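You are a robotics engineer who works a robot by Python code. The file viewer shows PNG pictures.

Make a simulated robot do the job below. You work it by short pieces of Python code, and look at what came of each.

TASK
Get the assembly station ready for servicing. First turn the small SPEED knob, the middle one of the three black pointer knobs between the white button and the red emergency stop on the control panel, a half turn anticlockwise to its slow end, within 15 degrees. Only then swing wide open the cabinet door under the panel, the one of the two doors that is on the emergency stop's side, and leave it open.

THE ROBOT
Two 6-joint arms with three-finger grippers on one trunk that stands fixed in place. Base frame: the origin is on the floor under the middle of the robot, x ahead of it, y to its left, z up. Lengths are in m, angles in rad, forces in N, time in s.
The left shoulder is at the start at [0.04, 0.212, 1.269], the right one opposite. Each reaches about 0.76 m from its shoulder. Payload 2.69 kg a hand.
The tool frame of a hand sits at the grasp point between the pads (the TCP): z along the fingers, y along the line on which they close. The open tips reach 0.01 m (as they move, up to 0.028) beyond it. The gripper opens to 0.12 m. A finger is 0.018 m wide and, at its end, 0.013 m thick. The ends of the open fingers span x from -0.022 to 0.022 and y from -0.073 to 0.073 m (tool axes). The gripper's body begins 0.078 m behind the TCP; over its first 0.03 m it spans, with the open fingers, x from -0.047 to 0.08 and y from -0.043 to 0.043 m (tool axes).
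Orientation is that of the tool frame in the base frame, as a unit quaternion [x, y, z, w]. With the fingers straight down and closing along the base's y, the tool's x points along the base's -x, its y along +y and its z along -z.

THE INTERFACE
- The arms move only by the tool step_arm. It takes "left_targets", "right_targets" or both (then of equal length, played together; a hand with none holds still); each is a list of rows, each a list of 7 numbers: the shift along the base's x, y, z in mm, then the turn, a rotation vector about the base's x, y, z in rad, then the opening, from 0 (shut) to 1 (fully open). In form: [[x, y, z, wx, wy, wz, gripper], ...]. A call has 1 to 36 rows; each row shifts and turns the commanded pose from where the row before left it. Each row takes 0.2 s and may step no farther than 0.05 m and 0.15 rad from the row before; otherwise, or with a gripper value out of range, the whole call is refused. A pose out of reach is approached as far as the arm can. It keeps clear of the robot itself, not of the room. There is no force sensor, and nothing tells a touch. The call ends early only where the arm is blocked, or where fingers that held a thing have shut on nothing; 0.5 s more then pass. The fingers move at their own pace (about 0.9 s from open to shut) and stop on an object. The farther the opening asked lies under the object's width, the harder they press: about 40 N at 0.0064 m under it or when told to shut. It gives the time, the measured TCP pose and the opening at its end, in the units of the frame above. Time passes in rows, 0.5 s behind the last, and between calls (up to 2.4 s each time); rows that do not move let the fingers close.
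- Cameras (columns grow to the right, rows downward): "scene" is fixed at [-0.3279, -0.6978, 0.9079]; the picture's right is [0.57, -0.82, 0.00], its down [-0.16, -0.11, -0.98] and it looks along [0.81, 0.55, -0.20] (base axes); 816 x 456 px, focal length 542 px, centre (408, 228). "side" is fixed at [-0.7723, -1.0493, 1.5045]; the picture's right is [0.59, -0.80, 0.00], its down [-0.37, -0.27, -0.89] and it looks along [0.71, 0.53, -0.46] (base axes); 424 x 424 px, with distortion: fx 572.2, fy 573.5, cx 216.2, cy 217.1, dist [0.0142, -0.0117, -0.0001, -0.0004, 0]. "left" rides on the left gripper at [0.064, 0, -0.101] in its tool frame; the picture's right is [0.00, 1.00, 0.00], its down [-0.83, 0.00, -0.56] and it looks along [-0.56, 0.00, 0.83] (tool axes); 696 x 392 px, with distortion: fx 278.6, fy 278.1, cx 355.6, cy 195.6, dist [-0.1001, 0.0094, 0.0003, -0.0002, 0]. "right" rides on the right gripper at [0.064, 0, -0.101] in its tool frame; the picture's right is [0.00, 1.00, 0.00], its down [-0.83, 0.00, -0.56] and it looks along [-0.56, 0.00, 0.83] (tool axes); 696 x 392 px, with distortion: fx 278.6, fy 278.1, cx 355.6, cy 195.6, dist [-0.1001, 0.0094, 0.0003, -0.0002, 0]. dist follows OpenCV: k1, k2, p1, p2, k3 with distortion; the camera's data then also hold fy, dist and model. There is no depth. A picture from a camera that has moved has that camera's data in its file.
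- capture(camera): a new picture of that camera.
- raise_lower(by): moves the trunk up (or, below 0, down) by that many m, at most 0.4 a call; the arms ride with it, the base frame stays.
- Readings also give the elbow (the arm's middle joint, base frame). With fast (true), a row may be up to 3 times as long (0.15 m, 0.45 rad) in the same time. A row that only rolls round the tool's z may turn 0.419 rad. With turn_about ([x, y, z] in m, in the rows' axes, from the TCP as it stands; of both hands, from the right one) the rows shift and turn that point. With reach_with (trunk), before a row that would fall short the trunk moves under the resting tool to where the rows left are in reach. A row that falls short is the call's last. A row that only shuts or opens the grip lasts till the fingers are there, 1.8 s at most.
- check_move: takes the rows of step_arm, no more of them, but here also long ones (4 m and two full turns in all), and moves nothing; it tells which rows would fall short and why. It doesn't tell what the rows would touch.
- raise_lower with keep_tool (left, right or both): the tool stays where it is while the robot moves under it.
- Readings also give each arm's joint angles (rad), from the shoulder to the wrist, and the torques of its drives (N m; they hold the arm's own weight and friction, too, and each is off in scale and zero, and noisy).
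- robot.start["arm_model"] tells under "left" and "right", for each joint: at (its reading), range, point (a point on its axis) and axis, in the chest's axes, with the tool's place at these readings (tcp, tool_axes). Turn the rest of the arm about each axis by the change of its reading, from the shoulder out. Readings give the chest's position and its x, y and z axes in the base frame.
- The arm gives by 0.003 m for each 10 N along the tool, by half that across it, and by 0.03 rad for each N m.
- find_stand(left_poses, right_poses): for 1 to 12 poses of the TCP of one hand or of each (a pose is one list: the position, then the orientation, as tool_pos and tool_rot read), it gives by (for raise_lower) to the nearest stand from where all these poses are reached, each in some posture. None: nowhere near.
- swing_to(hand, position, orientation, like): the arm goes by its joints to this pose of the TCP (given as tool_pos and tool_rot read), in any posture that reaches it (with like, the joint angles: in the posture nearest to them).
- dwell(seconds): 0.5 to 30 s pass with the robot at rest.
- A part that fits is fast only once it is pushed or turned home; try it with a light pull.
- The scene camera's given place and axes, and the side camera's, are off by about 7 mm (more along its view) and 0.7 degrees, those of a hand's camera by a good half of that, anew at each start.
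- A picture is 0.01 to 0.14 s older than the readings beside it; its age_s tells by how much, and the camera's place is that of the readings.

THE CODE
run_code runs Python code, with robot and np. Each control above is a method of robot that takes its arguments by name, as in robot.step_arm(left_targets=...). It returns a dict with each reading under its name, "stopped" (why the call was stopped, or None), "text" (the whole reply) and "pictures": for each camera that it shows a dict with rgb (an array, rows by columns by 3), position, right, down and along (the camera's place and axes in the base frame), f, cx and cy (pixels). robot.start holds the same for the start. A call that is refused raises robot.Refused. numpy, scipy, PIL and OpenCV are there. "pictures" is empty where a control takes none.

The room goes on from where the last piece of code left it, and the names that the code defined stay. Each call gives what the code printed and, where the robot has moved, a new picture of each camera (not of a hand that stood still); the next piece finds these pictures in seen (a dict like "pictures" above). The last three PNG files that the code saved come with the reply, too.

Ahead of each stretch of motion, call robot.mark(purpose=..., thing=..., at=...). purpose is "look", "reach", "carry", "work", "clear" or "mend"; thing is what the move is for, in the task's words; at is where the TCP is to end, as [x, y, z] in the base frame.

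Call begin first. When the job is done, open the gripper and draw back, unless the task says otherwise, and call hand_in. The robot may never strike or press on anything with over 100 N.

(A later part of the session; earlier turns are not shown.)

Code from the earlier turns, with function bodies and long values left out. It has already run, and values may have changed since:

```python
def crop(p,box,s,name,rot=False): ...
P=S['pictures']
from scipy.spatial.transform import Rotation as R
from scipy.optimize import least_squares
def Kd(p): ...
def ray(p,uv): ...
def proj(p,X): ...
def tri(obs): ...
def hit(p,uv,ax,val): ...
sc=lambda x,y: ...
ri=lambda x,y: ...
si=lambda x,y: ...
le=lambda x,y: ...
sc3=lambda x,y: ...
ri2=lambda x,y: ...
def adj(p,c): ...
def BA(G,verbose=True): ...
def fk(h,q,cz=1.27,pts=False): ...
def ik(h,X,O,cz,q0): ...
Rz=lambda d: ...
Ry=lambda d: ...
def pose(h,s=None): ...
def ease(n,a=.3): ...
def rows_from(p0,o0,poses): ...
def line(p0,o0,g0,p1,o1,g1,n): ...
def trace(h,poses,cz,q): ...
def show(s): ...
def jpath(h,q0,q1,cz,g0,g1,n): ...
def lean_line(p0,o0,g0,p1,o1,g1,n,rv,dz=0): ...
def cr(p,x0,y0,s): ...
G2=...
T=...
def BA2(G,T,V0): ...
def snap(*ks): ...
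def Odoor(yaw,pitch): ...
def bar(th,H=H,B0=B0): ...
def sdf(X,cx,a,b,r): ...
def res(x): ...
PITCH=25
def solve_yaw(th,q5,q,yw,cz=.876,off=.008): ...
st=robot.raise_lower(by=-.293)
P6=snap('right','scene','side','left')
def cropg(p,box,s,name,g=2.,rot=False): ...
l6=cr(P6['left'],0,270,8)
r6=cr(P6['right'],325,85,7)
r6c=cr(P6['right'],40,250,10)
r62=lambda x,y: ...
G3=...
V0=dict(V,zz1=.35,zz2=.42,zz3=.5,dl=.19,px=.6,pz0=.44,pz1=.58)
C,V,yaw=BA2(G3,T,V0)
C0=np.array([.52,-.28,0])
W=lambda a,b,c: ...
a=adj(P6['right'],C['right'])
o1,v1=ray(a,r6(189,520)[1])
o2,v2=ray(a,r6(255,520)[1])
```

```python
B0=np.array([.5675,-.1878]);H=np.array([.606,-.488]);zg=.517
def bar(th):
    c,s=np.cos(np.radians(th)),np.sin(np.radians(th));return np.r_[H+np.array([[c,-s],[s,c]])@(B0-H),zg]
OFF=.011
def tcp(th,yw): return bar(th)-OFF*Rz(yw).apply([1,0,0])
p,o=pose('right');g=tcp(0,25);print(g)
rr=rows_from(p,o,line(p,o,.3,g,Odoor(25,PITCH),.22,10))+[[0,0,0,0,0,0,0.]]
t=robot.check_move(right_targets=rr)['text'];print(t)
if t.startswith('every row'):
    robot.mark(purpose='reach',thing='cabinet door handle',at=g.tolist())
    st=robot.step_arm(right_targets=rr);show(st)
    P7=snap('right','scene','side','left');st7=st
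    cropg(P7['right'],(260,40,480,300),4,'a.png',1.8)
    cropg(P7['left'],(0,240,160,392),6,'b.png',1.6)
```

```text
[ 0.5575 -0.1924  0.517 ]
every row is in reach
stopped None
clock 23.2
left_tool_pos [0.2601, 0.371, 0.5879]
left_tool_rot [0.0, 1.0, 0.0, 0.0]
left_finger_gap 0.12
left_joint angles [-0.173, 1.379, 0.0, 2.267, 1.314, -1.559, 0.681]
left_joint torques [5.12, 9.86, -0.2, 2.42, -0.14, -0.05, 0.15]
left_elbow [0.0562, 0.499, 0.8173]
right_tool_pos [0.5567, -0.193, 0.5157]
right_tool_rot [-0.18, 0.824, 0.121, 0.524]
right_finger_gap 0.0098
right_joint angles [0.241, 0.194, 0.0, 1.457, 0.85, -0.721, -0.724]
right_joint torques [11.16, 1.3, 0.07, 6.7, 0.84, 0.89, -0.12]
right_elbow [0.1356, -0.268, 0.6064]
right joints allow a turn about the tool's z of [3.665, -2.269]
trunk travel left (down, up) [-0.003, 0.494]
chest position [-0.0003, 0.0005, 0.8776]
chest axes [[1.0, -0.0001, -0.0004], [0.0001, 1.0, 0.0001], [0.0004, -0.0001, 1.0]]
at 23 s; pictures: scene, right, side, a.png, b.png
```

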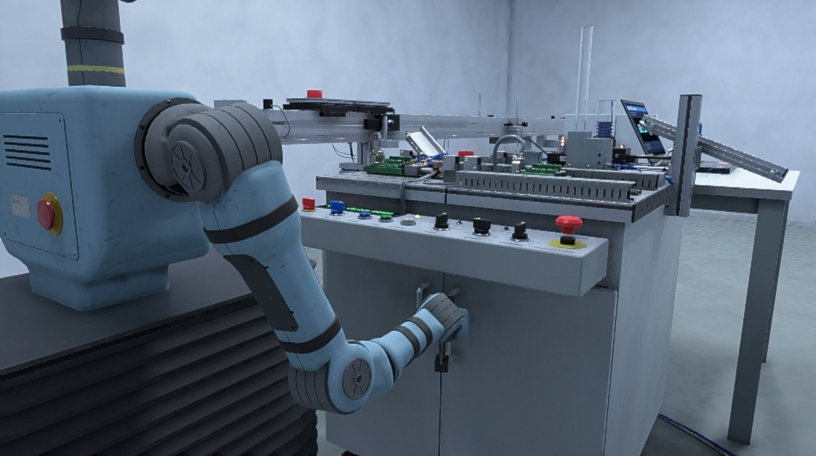

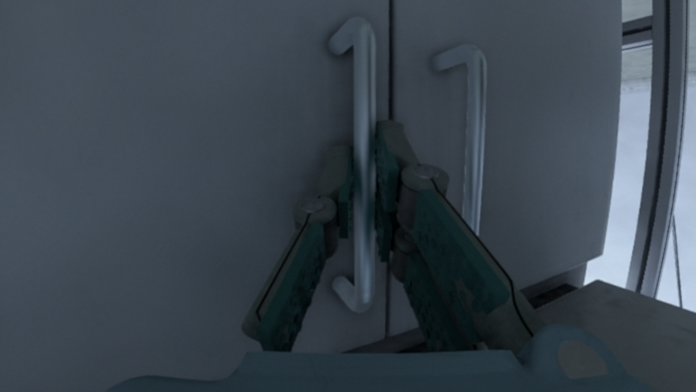

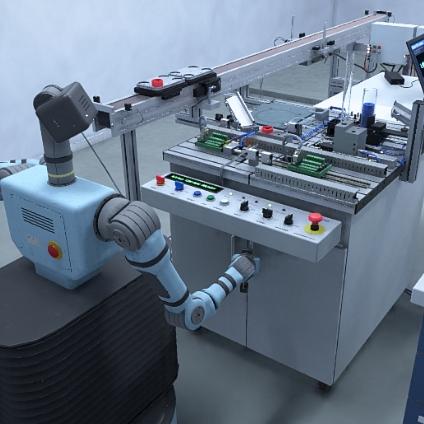

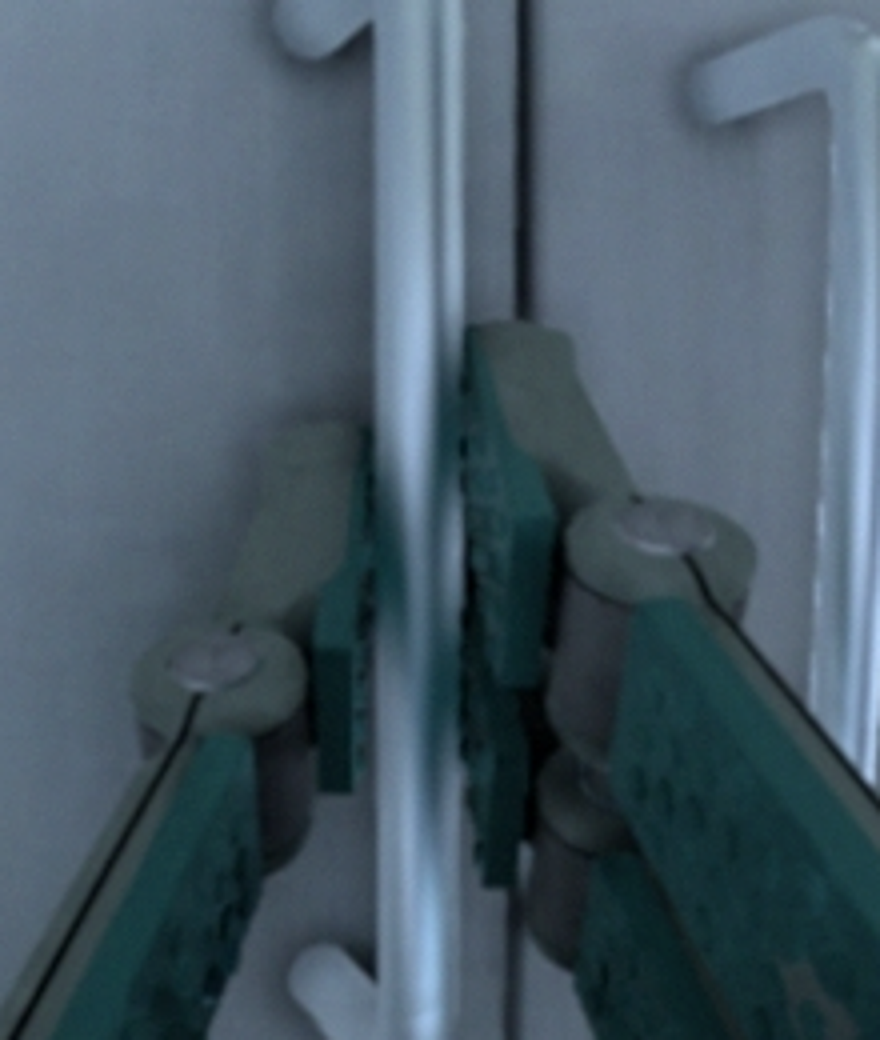

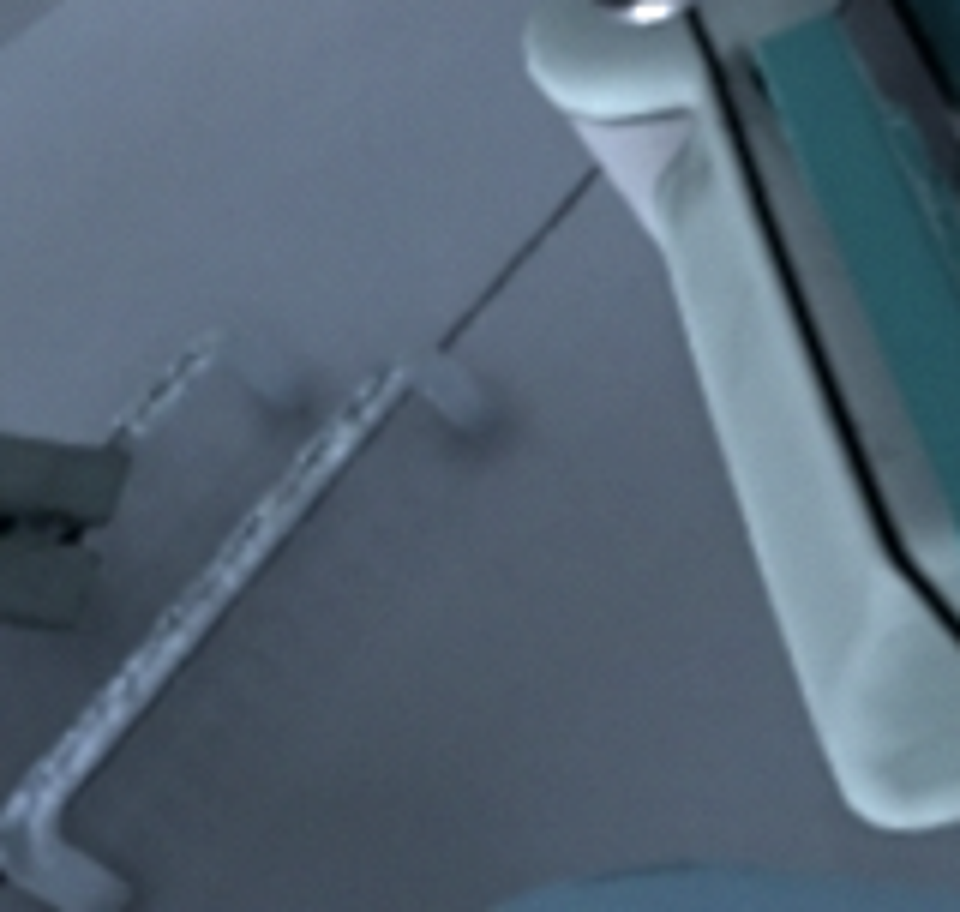

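```python
qn=np.array(st['right_joint angles']);p,o=pose('right');a,b=fk('right',qn,.8776);print('model off',p-a,(o*b.inv()).as_rotvec())
def rs(x):
    a,b=fk('right',[x[0],x[1],0,x[2],.85,0,x[3]],.8776);return np.r_[a-tcp(x[4],x[5]),.3*(b*Odoor(x[5],PITCH).inv()).as_rotvec()]
s=least_squares(rs,[-.7,1,1.96,0,49,20]);print('singular at',s.x,np.linalg.norm(s.fun));THS,YS=s.x[4:]
yawf=lambda th:YS+(25-YS)*.5*(1+np.cos(np.pi*min(th/35,1)))
def arc(t0,t1,n,a=.3,g=0.): return [(tcp(t,yawf(t)),Odoor(yawf(t),PITCH),g) for t in t0+(t1-t0)*ease(n,a)]
print(robot.check_move(right_targets=rows_from(tcp(0,25),Odoor(25,PITCH),arc(0,95,32,.15)))['text'])
rr=rows_from(tcp(0,25),Odoor(25,PITCH),arc(0,35,12))
t=robot.check_move(right_targets=rr)['text'];print(t)
if t.startswith('every row'):
    robot.mark(purpose='work',thing='cabinet door',at=tcp(92,YS).tolist())
    st=robot.step_arm(right_targets=rr);show(st)
    P8=snap('right','scene','side','left');st8=st
    cropg(P8['right'],(0,0,696,392),2,'a.png',1.5)
    cropg(P7['right'],(0,0,696,392),2,'b.png',1.5)
    cropg(P8['left'],(0,130,200,392),4,'c.png',1.6)
```

```text
model off [ 0.0002  0.0008 -0.0007] [0.0007 0.0025 0.0011]
singular at [-0.6976  0.95    1.9636 -0.0912 49.9782 20.0866] 6.129856226430443e-14
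every row is in reach
every row is in reach
stopped None
clock 26.0
left_tool_pos [0.2598, 0.3714, 0.5877]
left_tool_rot [0.0, 1.0, -0.001, 0.0]
left_finger_gap 0.12
left_joint angles [-0.175, 1.382, 0.0, 2.267, 1.314, -1.555, 0.681]
left_joint torques [5.12, 9.54, -0.2, 2.39, -0.16, -0.16, 0.18]
left_elbow [0.059, 0.5006, 0.821]
right_tool_pos [0.3904, -0.2672, 0.516]
right_tool_rot [-0.149, 0.828, 0.1, 0.531]
right_finger_gap 0.0098
right_joint angles [-0.41, 0.606, 0.0, 1.988, 0.869, -0.391, -0.344]
right_joint torques [6.37, 6.42, 0.08, 4.76, -0.14, 2.61, 0.16]
right_elbow [-0.0304, -0.3768, 0.6446]
right joints allow a turn about the tool's z of [3.316, -2.618]
trunk travel left (down, up) [-0.003, 0.494]
chest position [-0.0007, 0.001, 0.8776]
chest axes [[1.0, -0.0001, 0.0001], [0.0001, 1.0, -0.0005], [-0.0001, 0.0005, 1.0]]
at 26 s; pictures: scene, right, side, a.png, b.png, c.png
```

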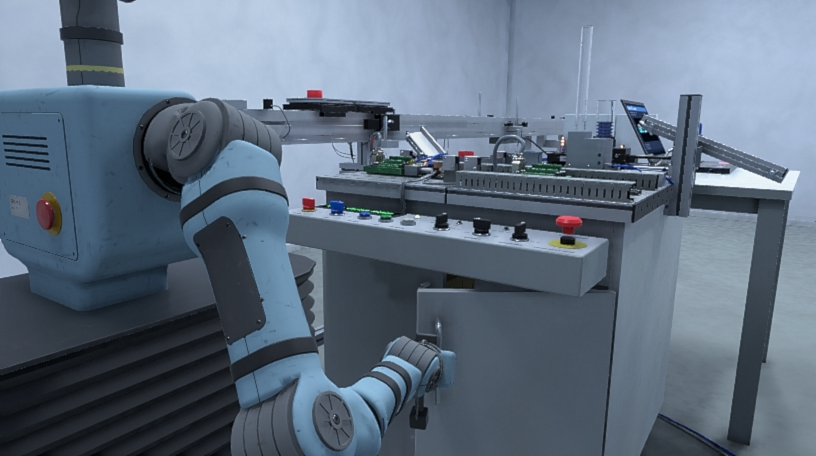

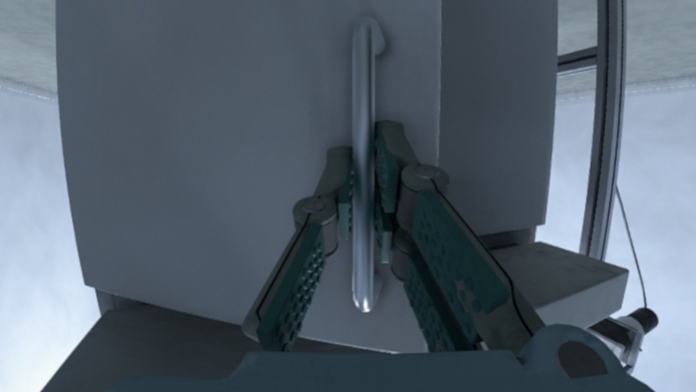

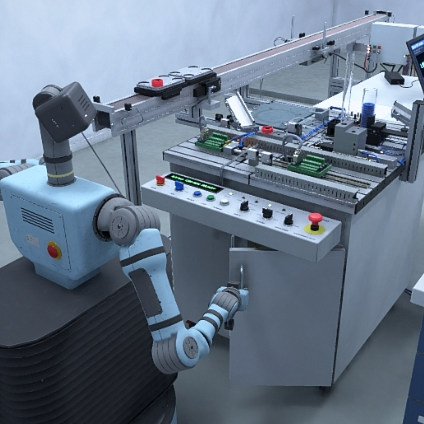

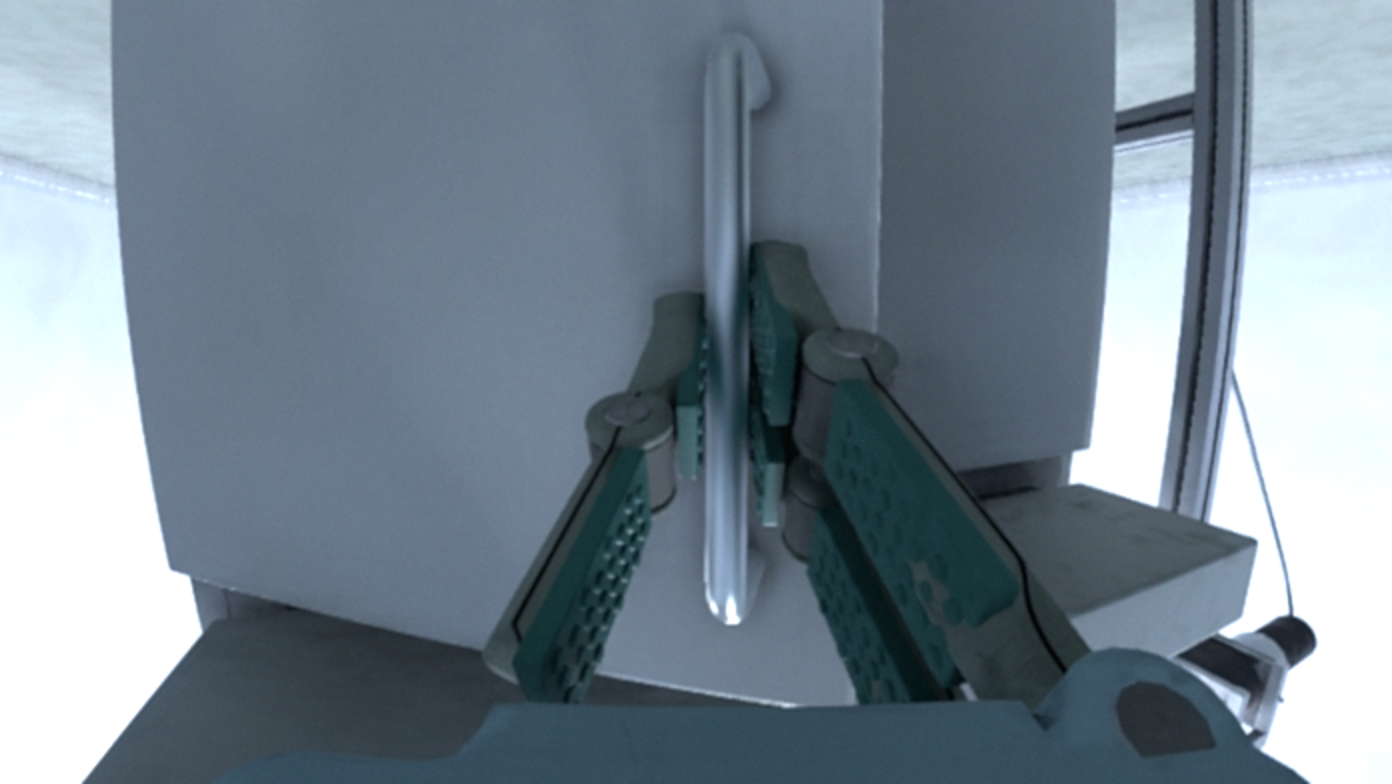

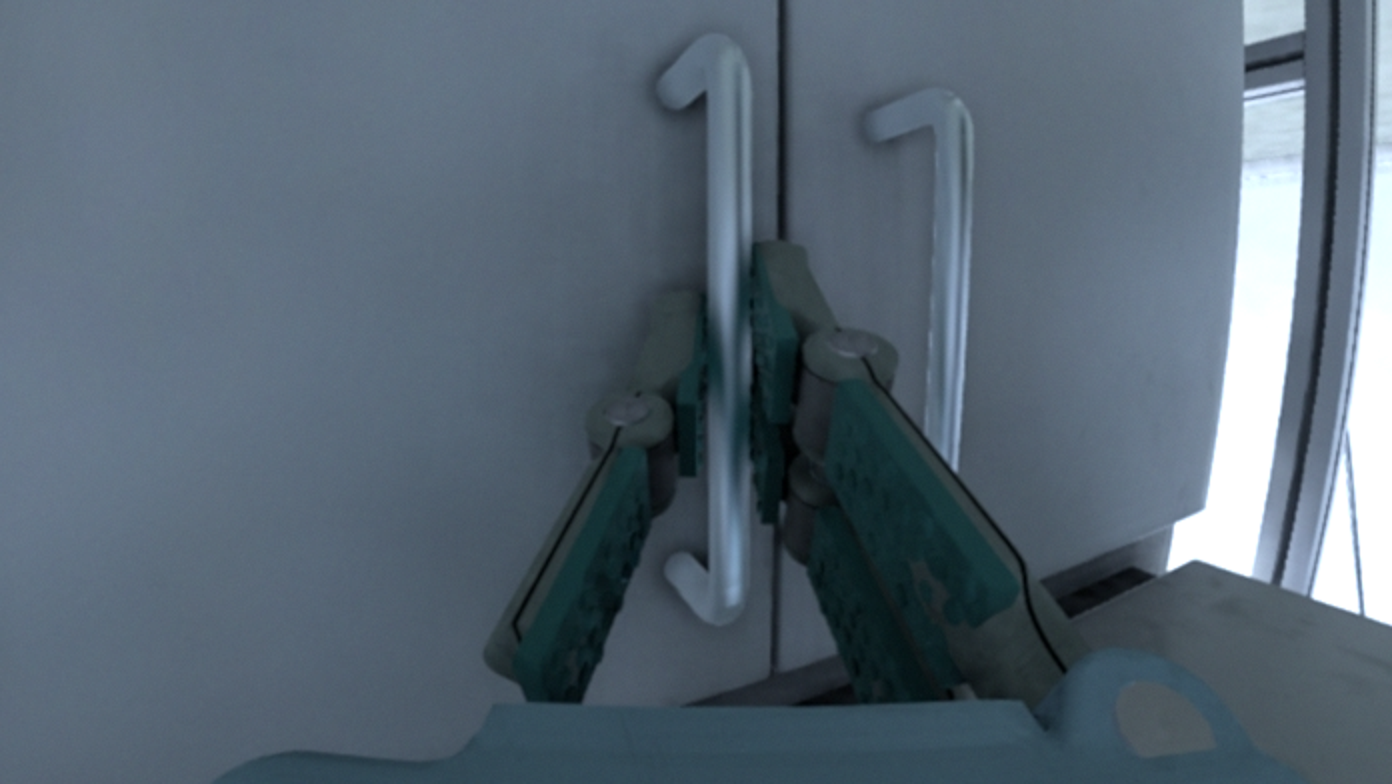

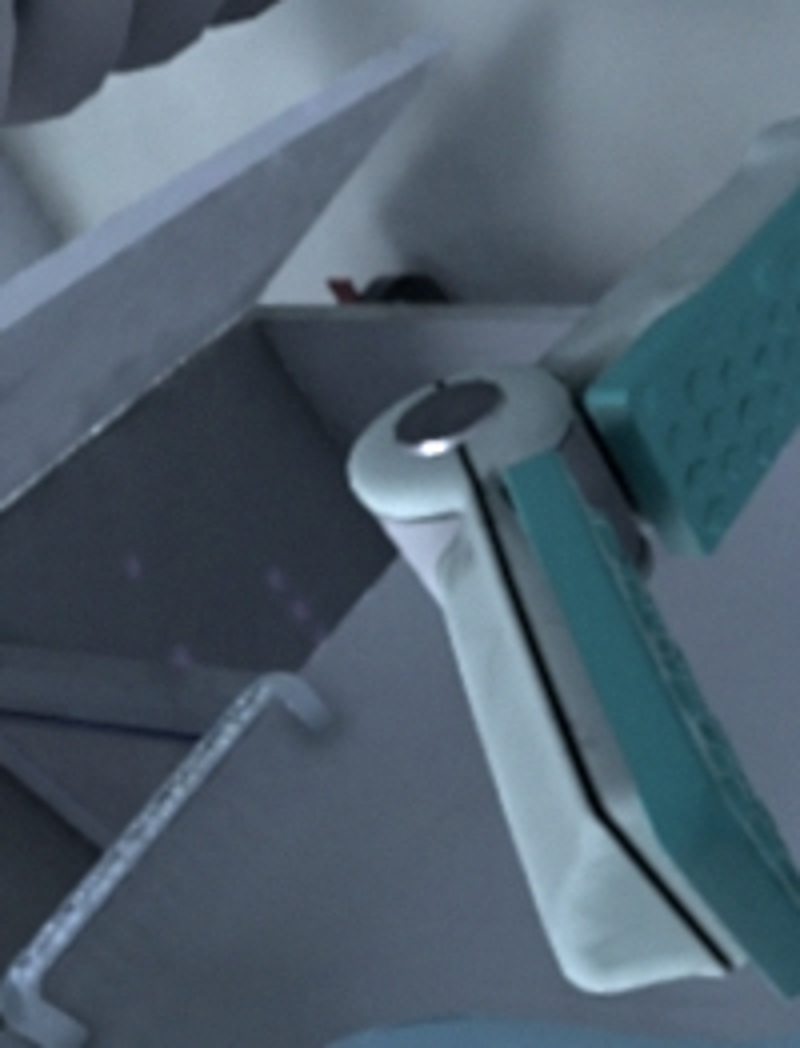

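```python
pc,oc=tcp(35,yawf(35)),Odoor(yawf(35),PITCH)
H=np.array([.603,-.489])
rr=rows_from(pc,oc,arc(35,90,19))
t=robot.check_move(right_targets=rr)['text'];print(t)
if t.startswith('every row'):
    st=robot.step_arm(right_targets=rr);show(st)
    pc,oc=tcp(90,YS),Odoor(YS,PITCH);p,o=pose('right');print('cmd',pc,'dev',p-pc,(o*oc.inv()).as_rotvec())
    P9=snap('right','scene','side','left');st9=st
    cropg(P9['right'],(0,0,696,392),2,'a.png',1.3)
    cropg(P9['side'],(150,200,400,424),4,'b.png',1.3)
```

```text
every row is in reach
stopped None
clock 30.0
left_tool_pos [0.2596, 0.3702, 0.5872]
left_tool_rot [0.0, 1.0, -0.001, 0.0]
left_finger_gap 0.12
left_joint angles [-0.175, 1.379, 0.0, 2.267, 1.314, -1.559, 0.681]
left_joint torques [5.28, 9.26, -0.44, 2.45, -0.16, -0.12, 0.12]
left_elbow [0.0572, 0.4986, 0.8185]
right_tool_pos [0.2908, -0.5291, 0.5166]
right_tool_rot [-0.151, 0.828, 0.097, 0.531]
right_finger_gap 0.0098
right_joint angles [-0.791, 1.215, 0.0, 1.159, 0.241, 0.855, 0.805]
right_joint torques [1.05, 8.59, -0.03, -0.39, 0.8, 0.01, 0.09]
right_elbow [-0.0148, -0.4874, 0.7864]
right joints allow a turn about the tool's z of [2.094, -3.665]
trunk travel left (down, up) [-0.003, 0.494]
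chest position [0.0001, 0.0007, 0.8775]
chest axes [[1.0, 0.0, 0.0008], [0.0, 1.0, -0.001], [-0.0008, 0.001, 1.0]]
cmd [ 0.2915 -0.5283  0.517 ] dev [-0.0007 -0.0008 -0.0004] [ 0.0024 -0.0056  0.0104]
at 30 s; pictures: scene, right, side, a.png, b.png
```

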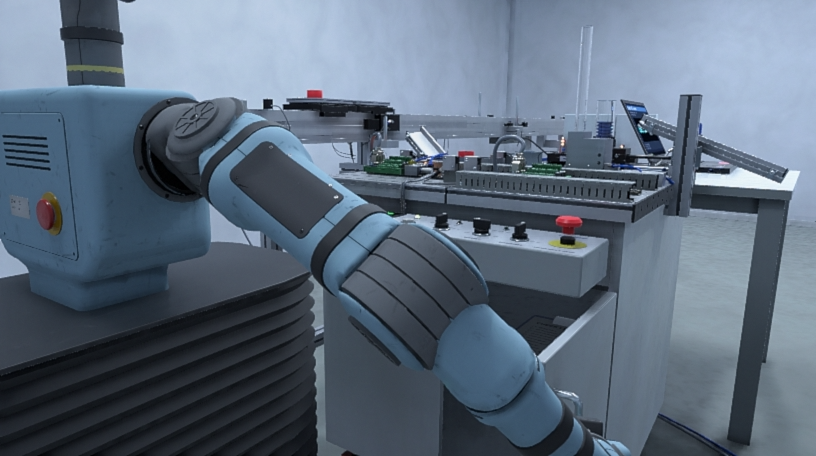

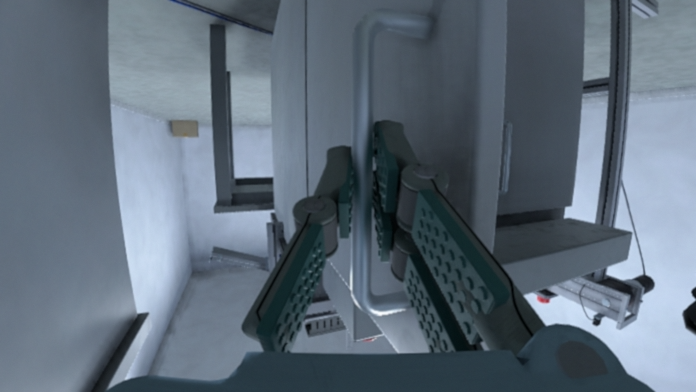

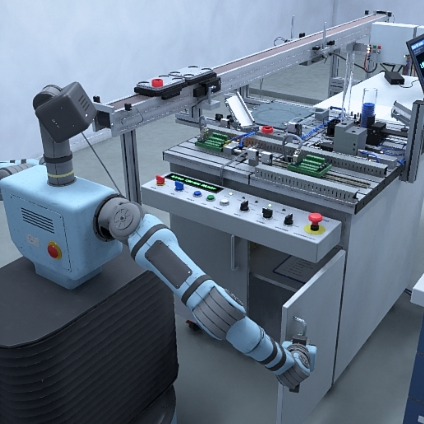

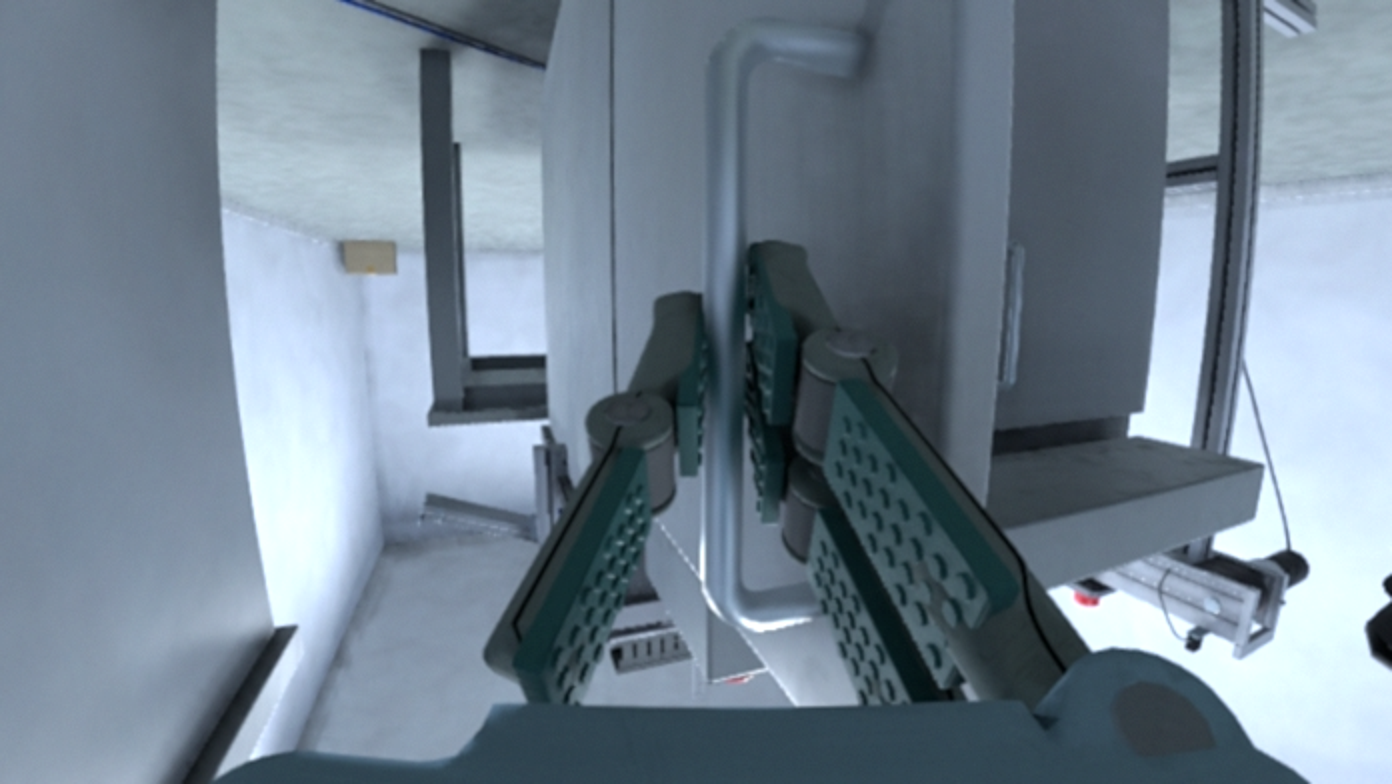

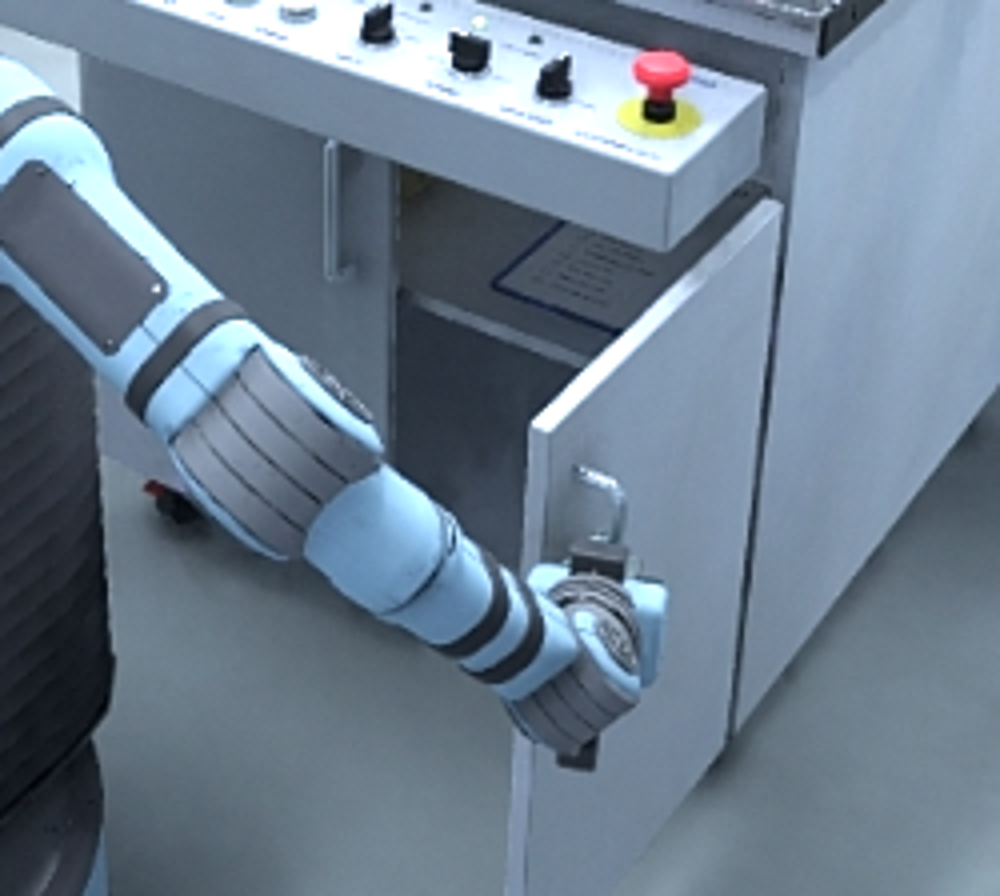

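```python
robot.mark(purpose='work',thing='cabinet door',at=tcp(95,YS).tolist())
TH=90
for t1,n in((91.2,1),(95,3)):
    st=robot.step_arm(right_targets=rows_from(tcp(TH,YS),oc,arc(TH,t1,n)));TH=t1
    p,o=pose('right');dv=p-tcp(TH,YS);print(TH,st['stopped'],'dev',dv,(o*oc.inv()).as_rotvec(),st['right_joint torques'])
    if st['stopped'] or dv[1]>.0015: break
show(st)
P10=snap('right','side');cropg(P10['right'],(0,0,696,392),2,'a.png',1.3)
```

```text
91.2 None dev [-0.0008 -0.0017 -0.0006] [ 0.0021 -0.0074  0.0075] [0.93, 8.24, 0.19, -0.67, 0.59, -0.16, 0.1]
95 None dev [-0.0002  0.0002  0.001 ] [ 0.0016 -0.0046  0.0073] [2.43, 10.37, 0.21, -0.31, 0.92, 0.2, 0.18]
stopped None
clock 31.5
left_tool_pos [0.2598, 0.37, 0.5873]
left_tool_rot [0.0, 1.0, 0.0, 0.0]
left_finger_gap 0.12
left_joint angles [-0.173, 1.379, 0.0, 2.267, 1.314, -1.559, 0.681]
left_joint torques [5.26, 9.34, -0.41, 2.7, -0.15, -0.09, 0.15]
left_elbow [0.0572, 0.4986, 0.8185]
right_tool_pos [0.2955, -0.5542, 0.518]
right_tool_rot [-0.15, 0.829, 0.096, 0.531]
right_finger_gap 0.0098
right_joint angles [-0.613, 1.157, 0.0, 0.97, 0.009, 0.958, 0.972]
right_joint torques [2.43, 10.37, 0.21, -0.31, 0.92, 0.2, 0.18]
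right_elbow [-0.0035, -0.4817, 0.763]
right joints allow a turn about the tool's z of [1.92, -3.84]
trunk travel left (down, up) [-0.003, 0.494]
chest position [0.0004, 0.0003, 0.8774]
chest axes [[1.0, 0.0, 0.0004], [0.0, 1.0, -0.0004], [-0.0004, 0.0004, 1.0]]
at 32 s; pictures: scene, right, side, a.png
```

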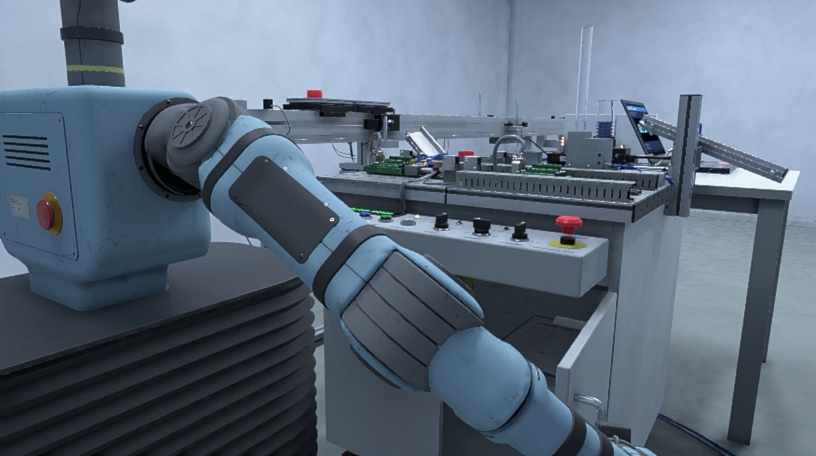

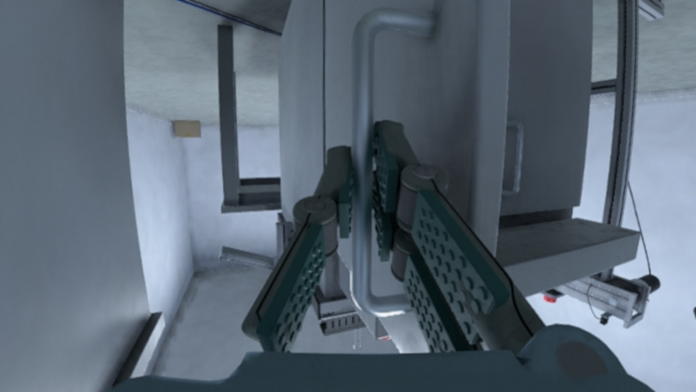

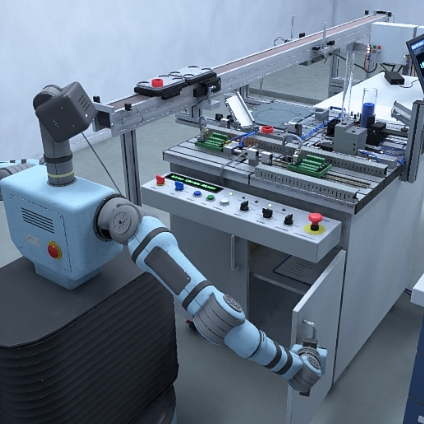

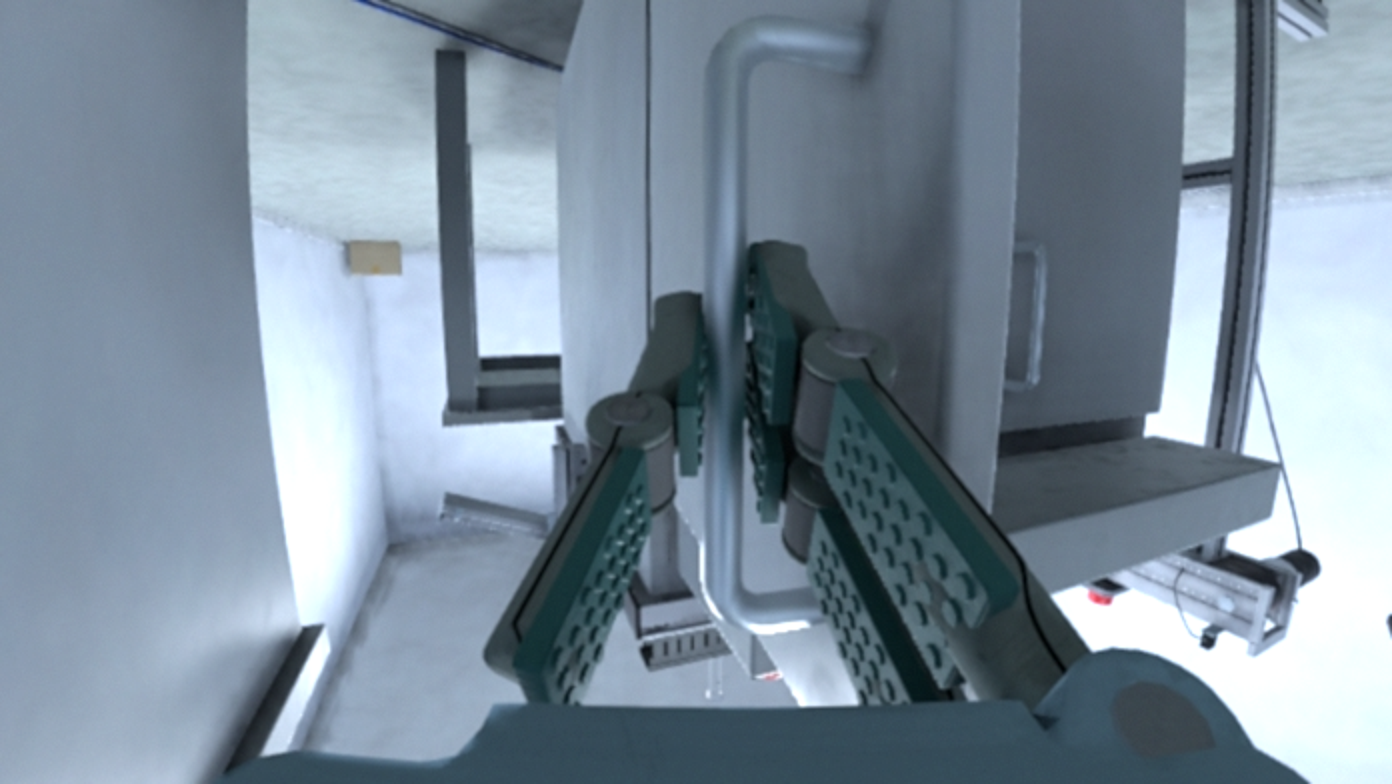

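```python
p,o=pose('right');hz=Rz(YS-3).apply([1,0,0])
for dzz in (0,.03):
    PS=[(p,o,.18)]
    for s in ease(9):
        d=.13*s
        PS.append((p-hz*d+[0,0,dzz*s],o,float(np.interp(d,[0,.07,.125],[.18,.18,1]))))
    trace('right',PS,.8776,st['right_joint angles'])
    print([round(x[2],2) for x in PS],robot.check_move(right_targets=rows_from(p,o,PS))['text'])
```

```text
[ 0.296 -0.554  0.518] [-0.62  1.16  0.    0.98  0.01  0.95  0.97] 0.0 elb [-0.005 -0.481  0.766] wr [ 0.108 -0.624  0.61 ]
[ 0.292 -0.555  0.518] [-0.63  1.16  0.    0.97  0.03  0.96  0.96] 0.0 elb [-0.006 -0.481  0.767] wr [ 0.104 -0.625  0.61 ]
[ 0.281 -0.559  0.518] [-0.66  1.17  0.    0.96  0.06  0.99  0.93] 0.0 elb [-0.009 -0.481  0.77 ] wr [ 0.093 -0.629  0.61 ]
[ 0.263 -0.564  0.518] [-0.71  1.17  0.    0.92  0.11  1.05  0.9 ] 0.0 elb [-0.014 -0.482  0.773] wr [ 0.075 -0.634  0.61 ]
[ 0.243 -0.57   0.518] [-0.75  1.16  0.    0.88  0.14  1.11  0.87] 0.0 elb [-0.019 -0.481  0.774] wr [ 0.056 -0.64   0.61 ]
[ 0.224 -0.576  0.518] [-0.77  1.15  0.    0.82  0.15  1.18  0.86] 0.0 elb [-0.024 -0.479  0.772] wr [ 0.036 -0.646  0.61 ]
[ 0.204 -0.582  0.518] [-0.77  1.13  0.    0.74  0.13  1.26  0.85] 0.0 elb [-0.028 -0.477  0.768] wr [ 0.016 -0.652  0.61 ]
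[ 0.186 -0.588  0.518] [-0.74  1.1   0.    0.65  0.1   1.34  0.86] 0.0 elb [-0.029 -0.474  0.762] wr [-0.002 -0.658  0.61 ]
[ 0.175 -0.591  0.518] [-0.71  1.09  0.    0.58  0.07  1.4   0.86] 0.0 elb [-0.029 -0.471  0.756] wr [-0.013 -0.661  0.61 ]
[ 0.171 -0.592  0.518] [-0.7   1.08  0.    0.55  0.05  1.42  0.87] 0.0 elb [-0.028 -0.47   0.754] wr [-0.016 -0.663  0.61 ]
[0.18, 0.18, 0.18, 0.18, 0.18, 0.26, 0.56, 0.85, 1.0, 1.0] every row is in reach
[ 0.296 -0.554  0.518] [-0.62  1.16  0.    0.98  0.01  0.95  0.97] 0.0 elb [-0.005 -0.481  0.766] wr [ 0.108 -0.624  0.61 ]
[ 0.292 -0.555  0.519] [-0.64  1.17  0.    0.98  0.04  0.96  0.96] 0.0 elb [-0.006 -0.481  0.769] wr [ 0.104 -0.625  0.611]
[ 0.281 -0.559  0.522] [-0.69  1.19  0.    0.98  0.1   0.99  0.92] 0.0 elb [-0.009 -0.484  0.775] wr [ 0.093 -0.629  0.614]
[ 0.263 -0.564  0.526] [-0.79  1.21  0.    0.97  0.21  1.04  0.86] 0.0 elb [-0.013 -0.486  0.785] wr [ 0.075 -0.634  0.618]
[ 0.243 -0.57   0.531] [-0.88  1.23  0.    0.95  0.29  1.1   0.81] 0.0 elb [-0.017 -0.488  0.794] wr [ 0.056 -0.64   0.623]
[ 0.224 -0.576  0.535] [-0.95  1.24  0.    0.92  0.36  1.16  0.77] 0.0 elb [-0.021 -0.489  0.8  ] wr [ 0.036 -0.646  0.628]
[ 0.204 -0.582  0.54 ] [-1.01  1.24  0.    0.89  0.4   1.23  0.75] 0.0 elb [-0.026 -0.489  0.804] wr [ 0.016 -0.652  0.632]
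[ 0.186 -0.588  0.544] [-1.04  1.23  0.    0.84  0.41  1.3   0.75] 0.0 elb [-0.031 -0.488  0.804] wr [-0.002 -0.658  0.637]
[ 0.175 -0.591  0.547] [-1.05  1.22  0.    0.81  0.41  1.33  0.75] 0.0 elb [-0.034 -0.487  0.804] wr [-0.013 -0.661  0.639]
[ 0.171 -0.592  0.548] [-1.05  1.22  0.    0.79  0.41  1.35  0.75] 0.0 elb [-0.035 -0.487  0.803] wr [-0.016 -0.663  0.64 ]
[0.18, 0.18, 0.18, 0.18, 0.18, 0.26, 0.56, 0.85, 1.0, 1.0] every row is in reach
at 32 s; pictures: scene, side
```

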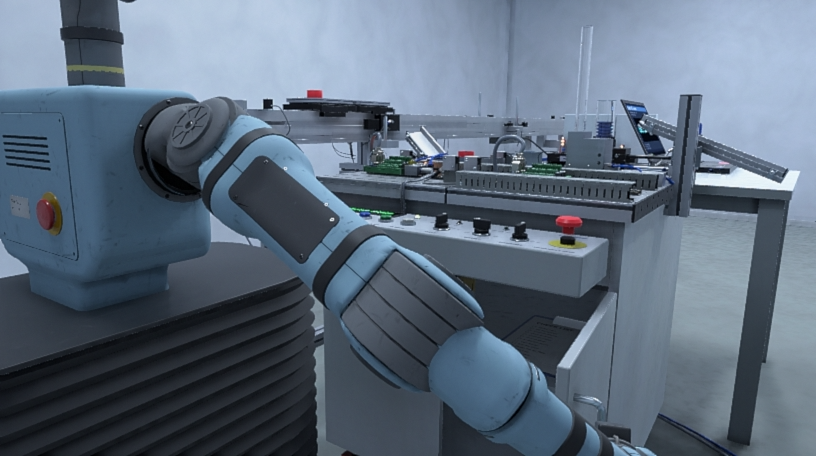

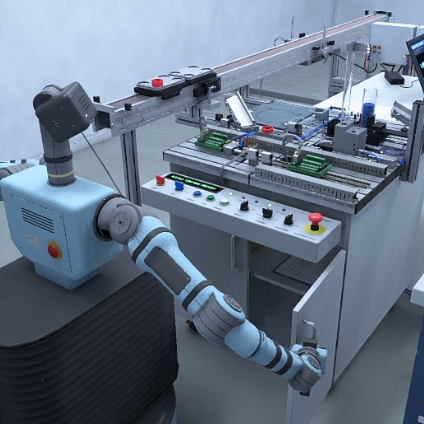

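```python
PS=[(p,o,.18)]
for s in ease(10):
    d=.145*s
    PS.append((p-hz*d+[0,0,.03*s],o,float(np.interp(d,[0,.08,.14],[.18,.18,1]))))
rr=rows_from(p,o,PS);t=robot.check_move(right_targets=rr)['text'];print(t)
if t.startswith('every row'):
    robot.mark(purpose='clear',thing='cabinet door',at=PS[-1][0].tolist())
    st=robot.step_arm(right_targets=rr);show(st)
    P11=snap('right','scene','side')
    im=np.vstack([P['scene']['rgb'][185:265,280:620],P11['scene']['rgb'][185:265,280:620]])
    crop({'rgb':im},(0,0,340,160),4,'a.png')
    im=np.hstack([P10['side']['rgb'][160:424,200:380],P11['side']['rgb'][160:424,200:380]])
    crop({'rgb':im},(0,0,360,264),4,'b.png')
    a=adj(P11['side'],C['side'])
    for th in(90,95):
        c,s_=np.cos(np.radians(th)),np.sin(np.radians(th));X=np.r_[H+np.array([-s_,c])*.336,.631]
        print(th,(proj(a,X)[0]-[200,160]+.5)*4+[720,0])
```

```text
every row is in reach
stopped None
clock 34.4
left_tool_pos [0.26, 0.3698, 0.5874]
left_tool_rot [0.0, 1.0, 0.0, 0.0]
left_finger_gap 0.12
left_joint angles [-0.175, 1.381, 0.0, 2.267, 1.314, -1.559, 0.681]
left_joint torques [5.19, 9.76, -0.39, 2.58, -0.12, -0.09, 0.11]
left_elbow [0.0572, 0.4986, 0.8185]
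right_tool_pos [0.1569, -0.5982, 0.5465]
right_tool_rot [-0.145, 0.831, 0.096, 0.529]
right_finger_gap 0.1195
right_joint angles [-1.011, 1.182, 0.0, 0.719, 0.354, 1.396, 0.784]
right_joint torques [-1.36, 7.15, 0.2, -3.0, 1.0, 0.96, 0.0]
right_elbow [-0.0411, -0.4838, 0.7966]
right joints allow a turn about the tool's z of [2.094, -3.665]
trunk travel left (down, up) [-0.003, 0.494]
chest position [0.001, -0.0004, 0.8766]
chest axes [[1.0, 0.0, -0.0001], [0.0, 1.0, 0.0001], [0.0001, -0.0001, 1.0]]
90 [1069.263   589.3742]
95 [1111.6491  604.8122]
at 34 s; pictures: scene, right, side, a.png, b.png
```

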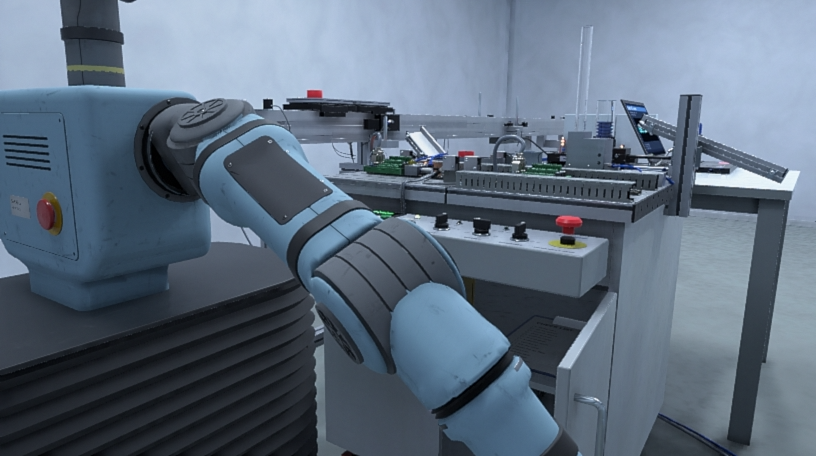

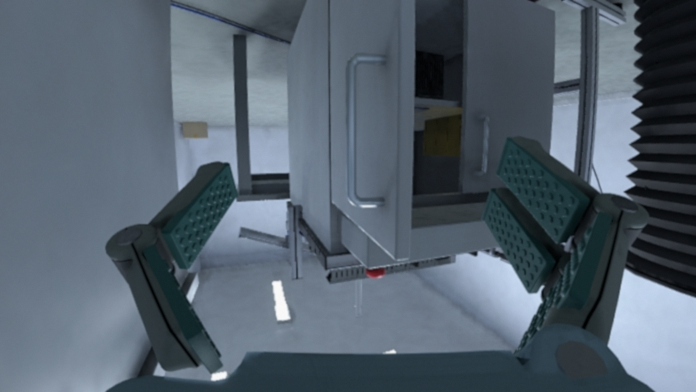

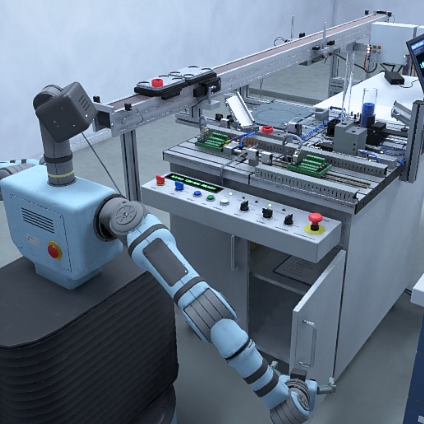

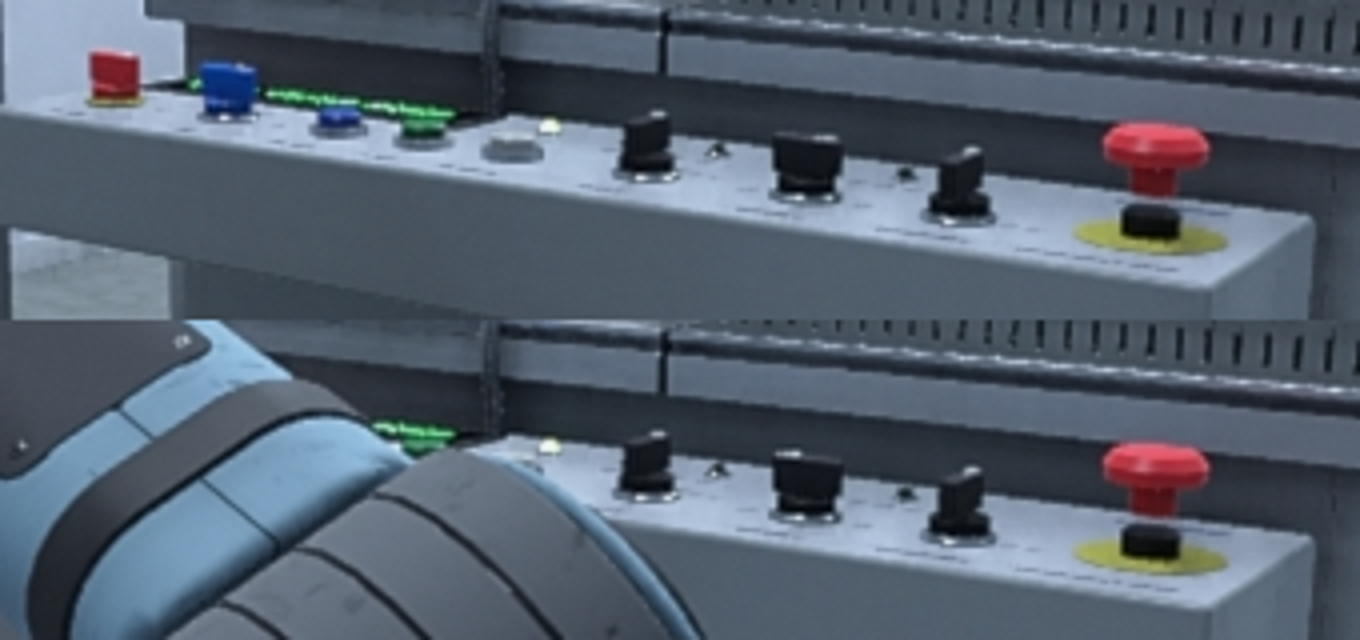

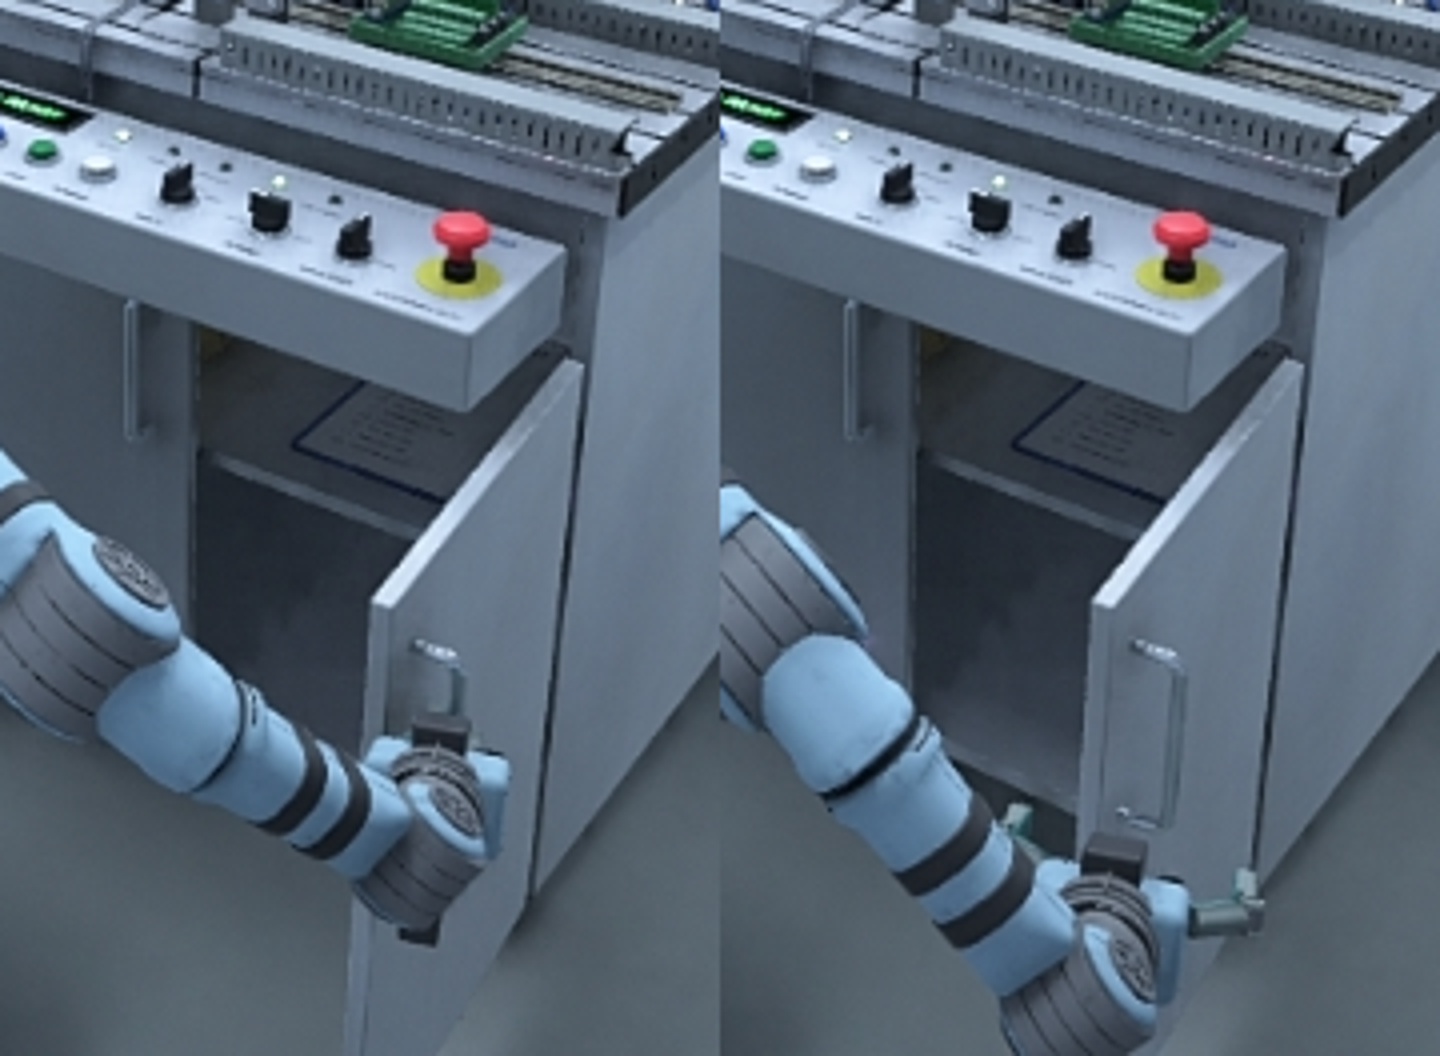

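Request:
hand_in()

```text
Handed in.
```

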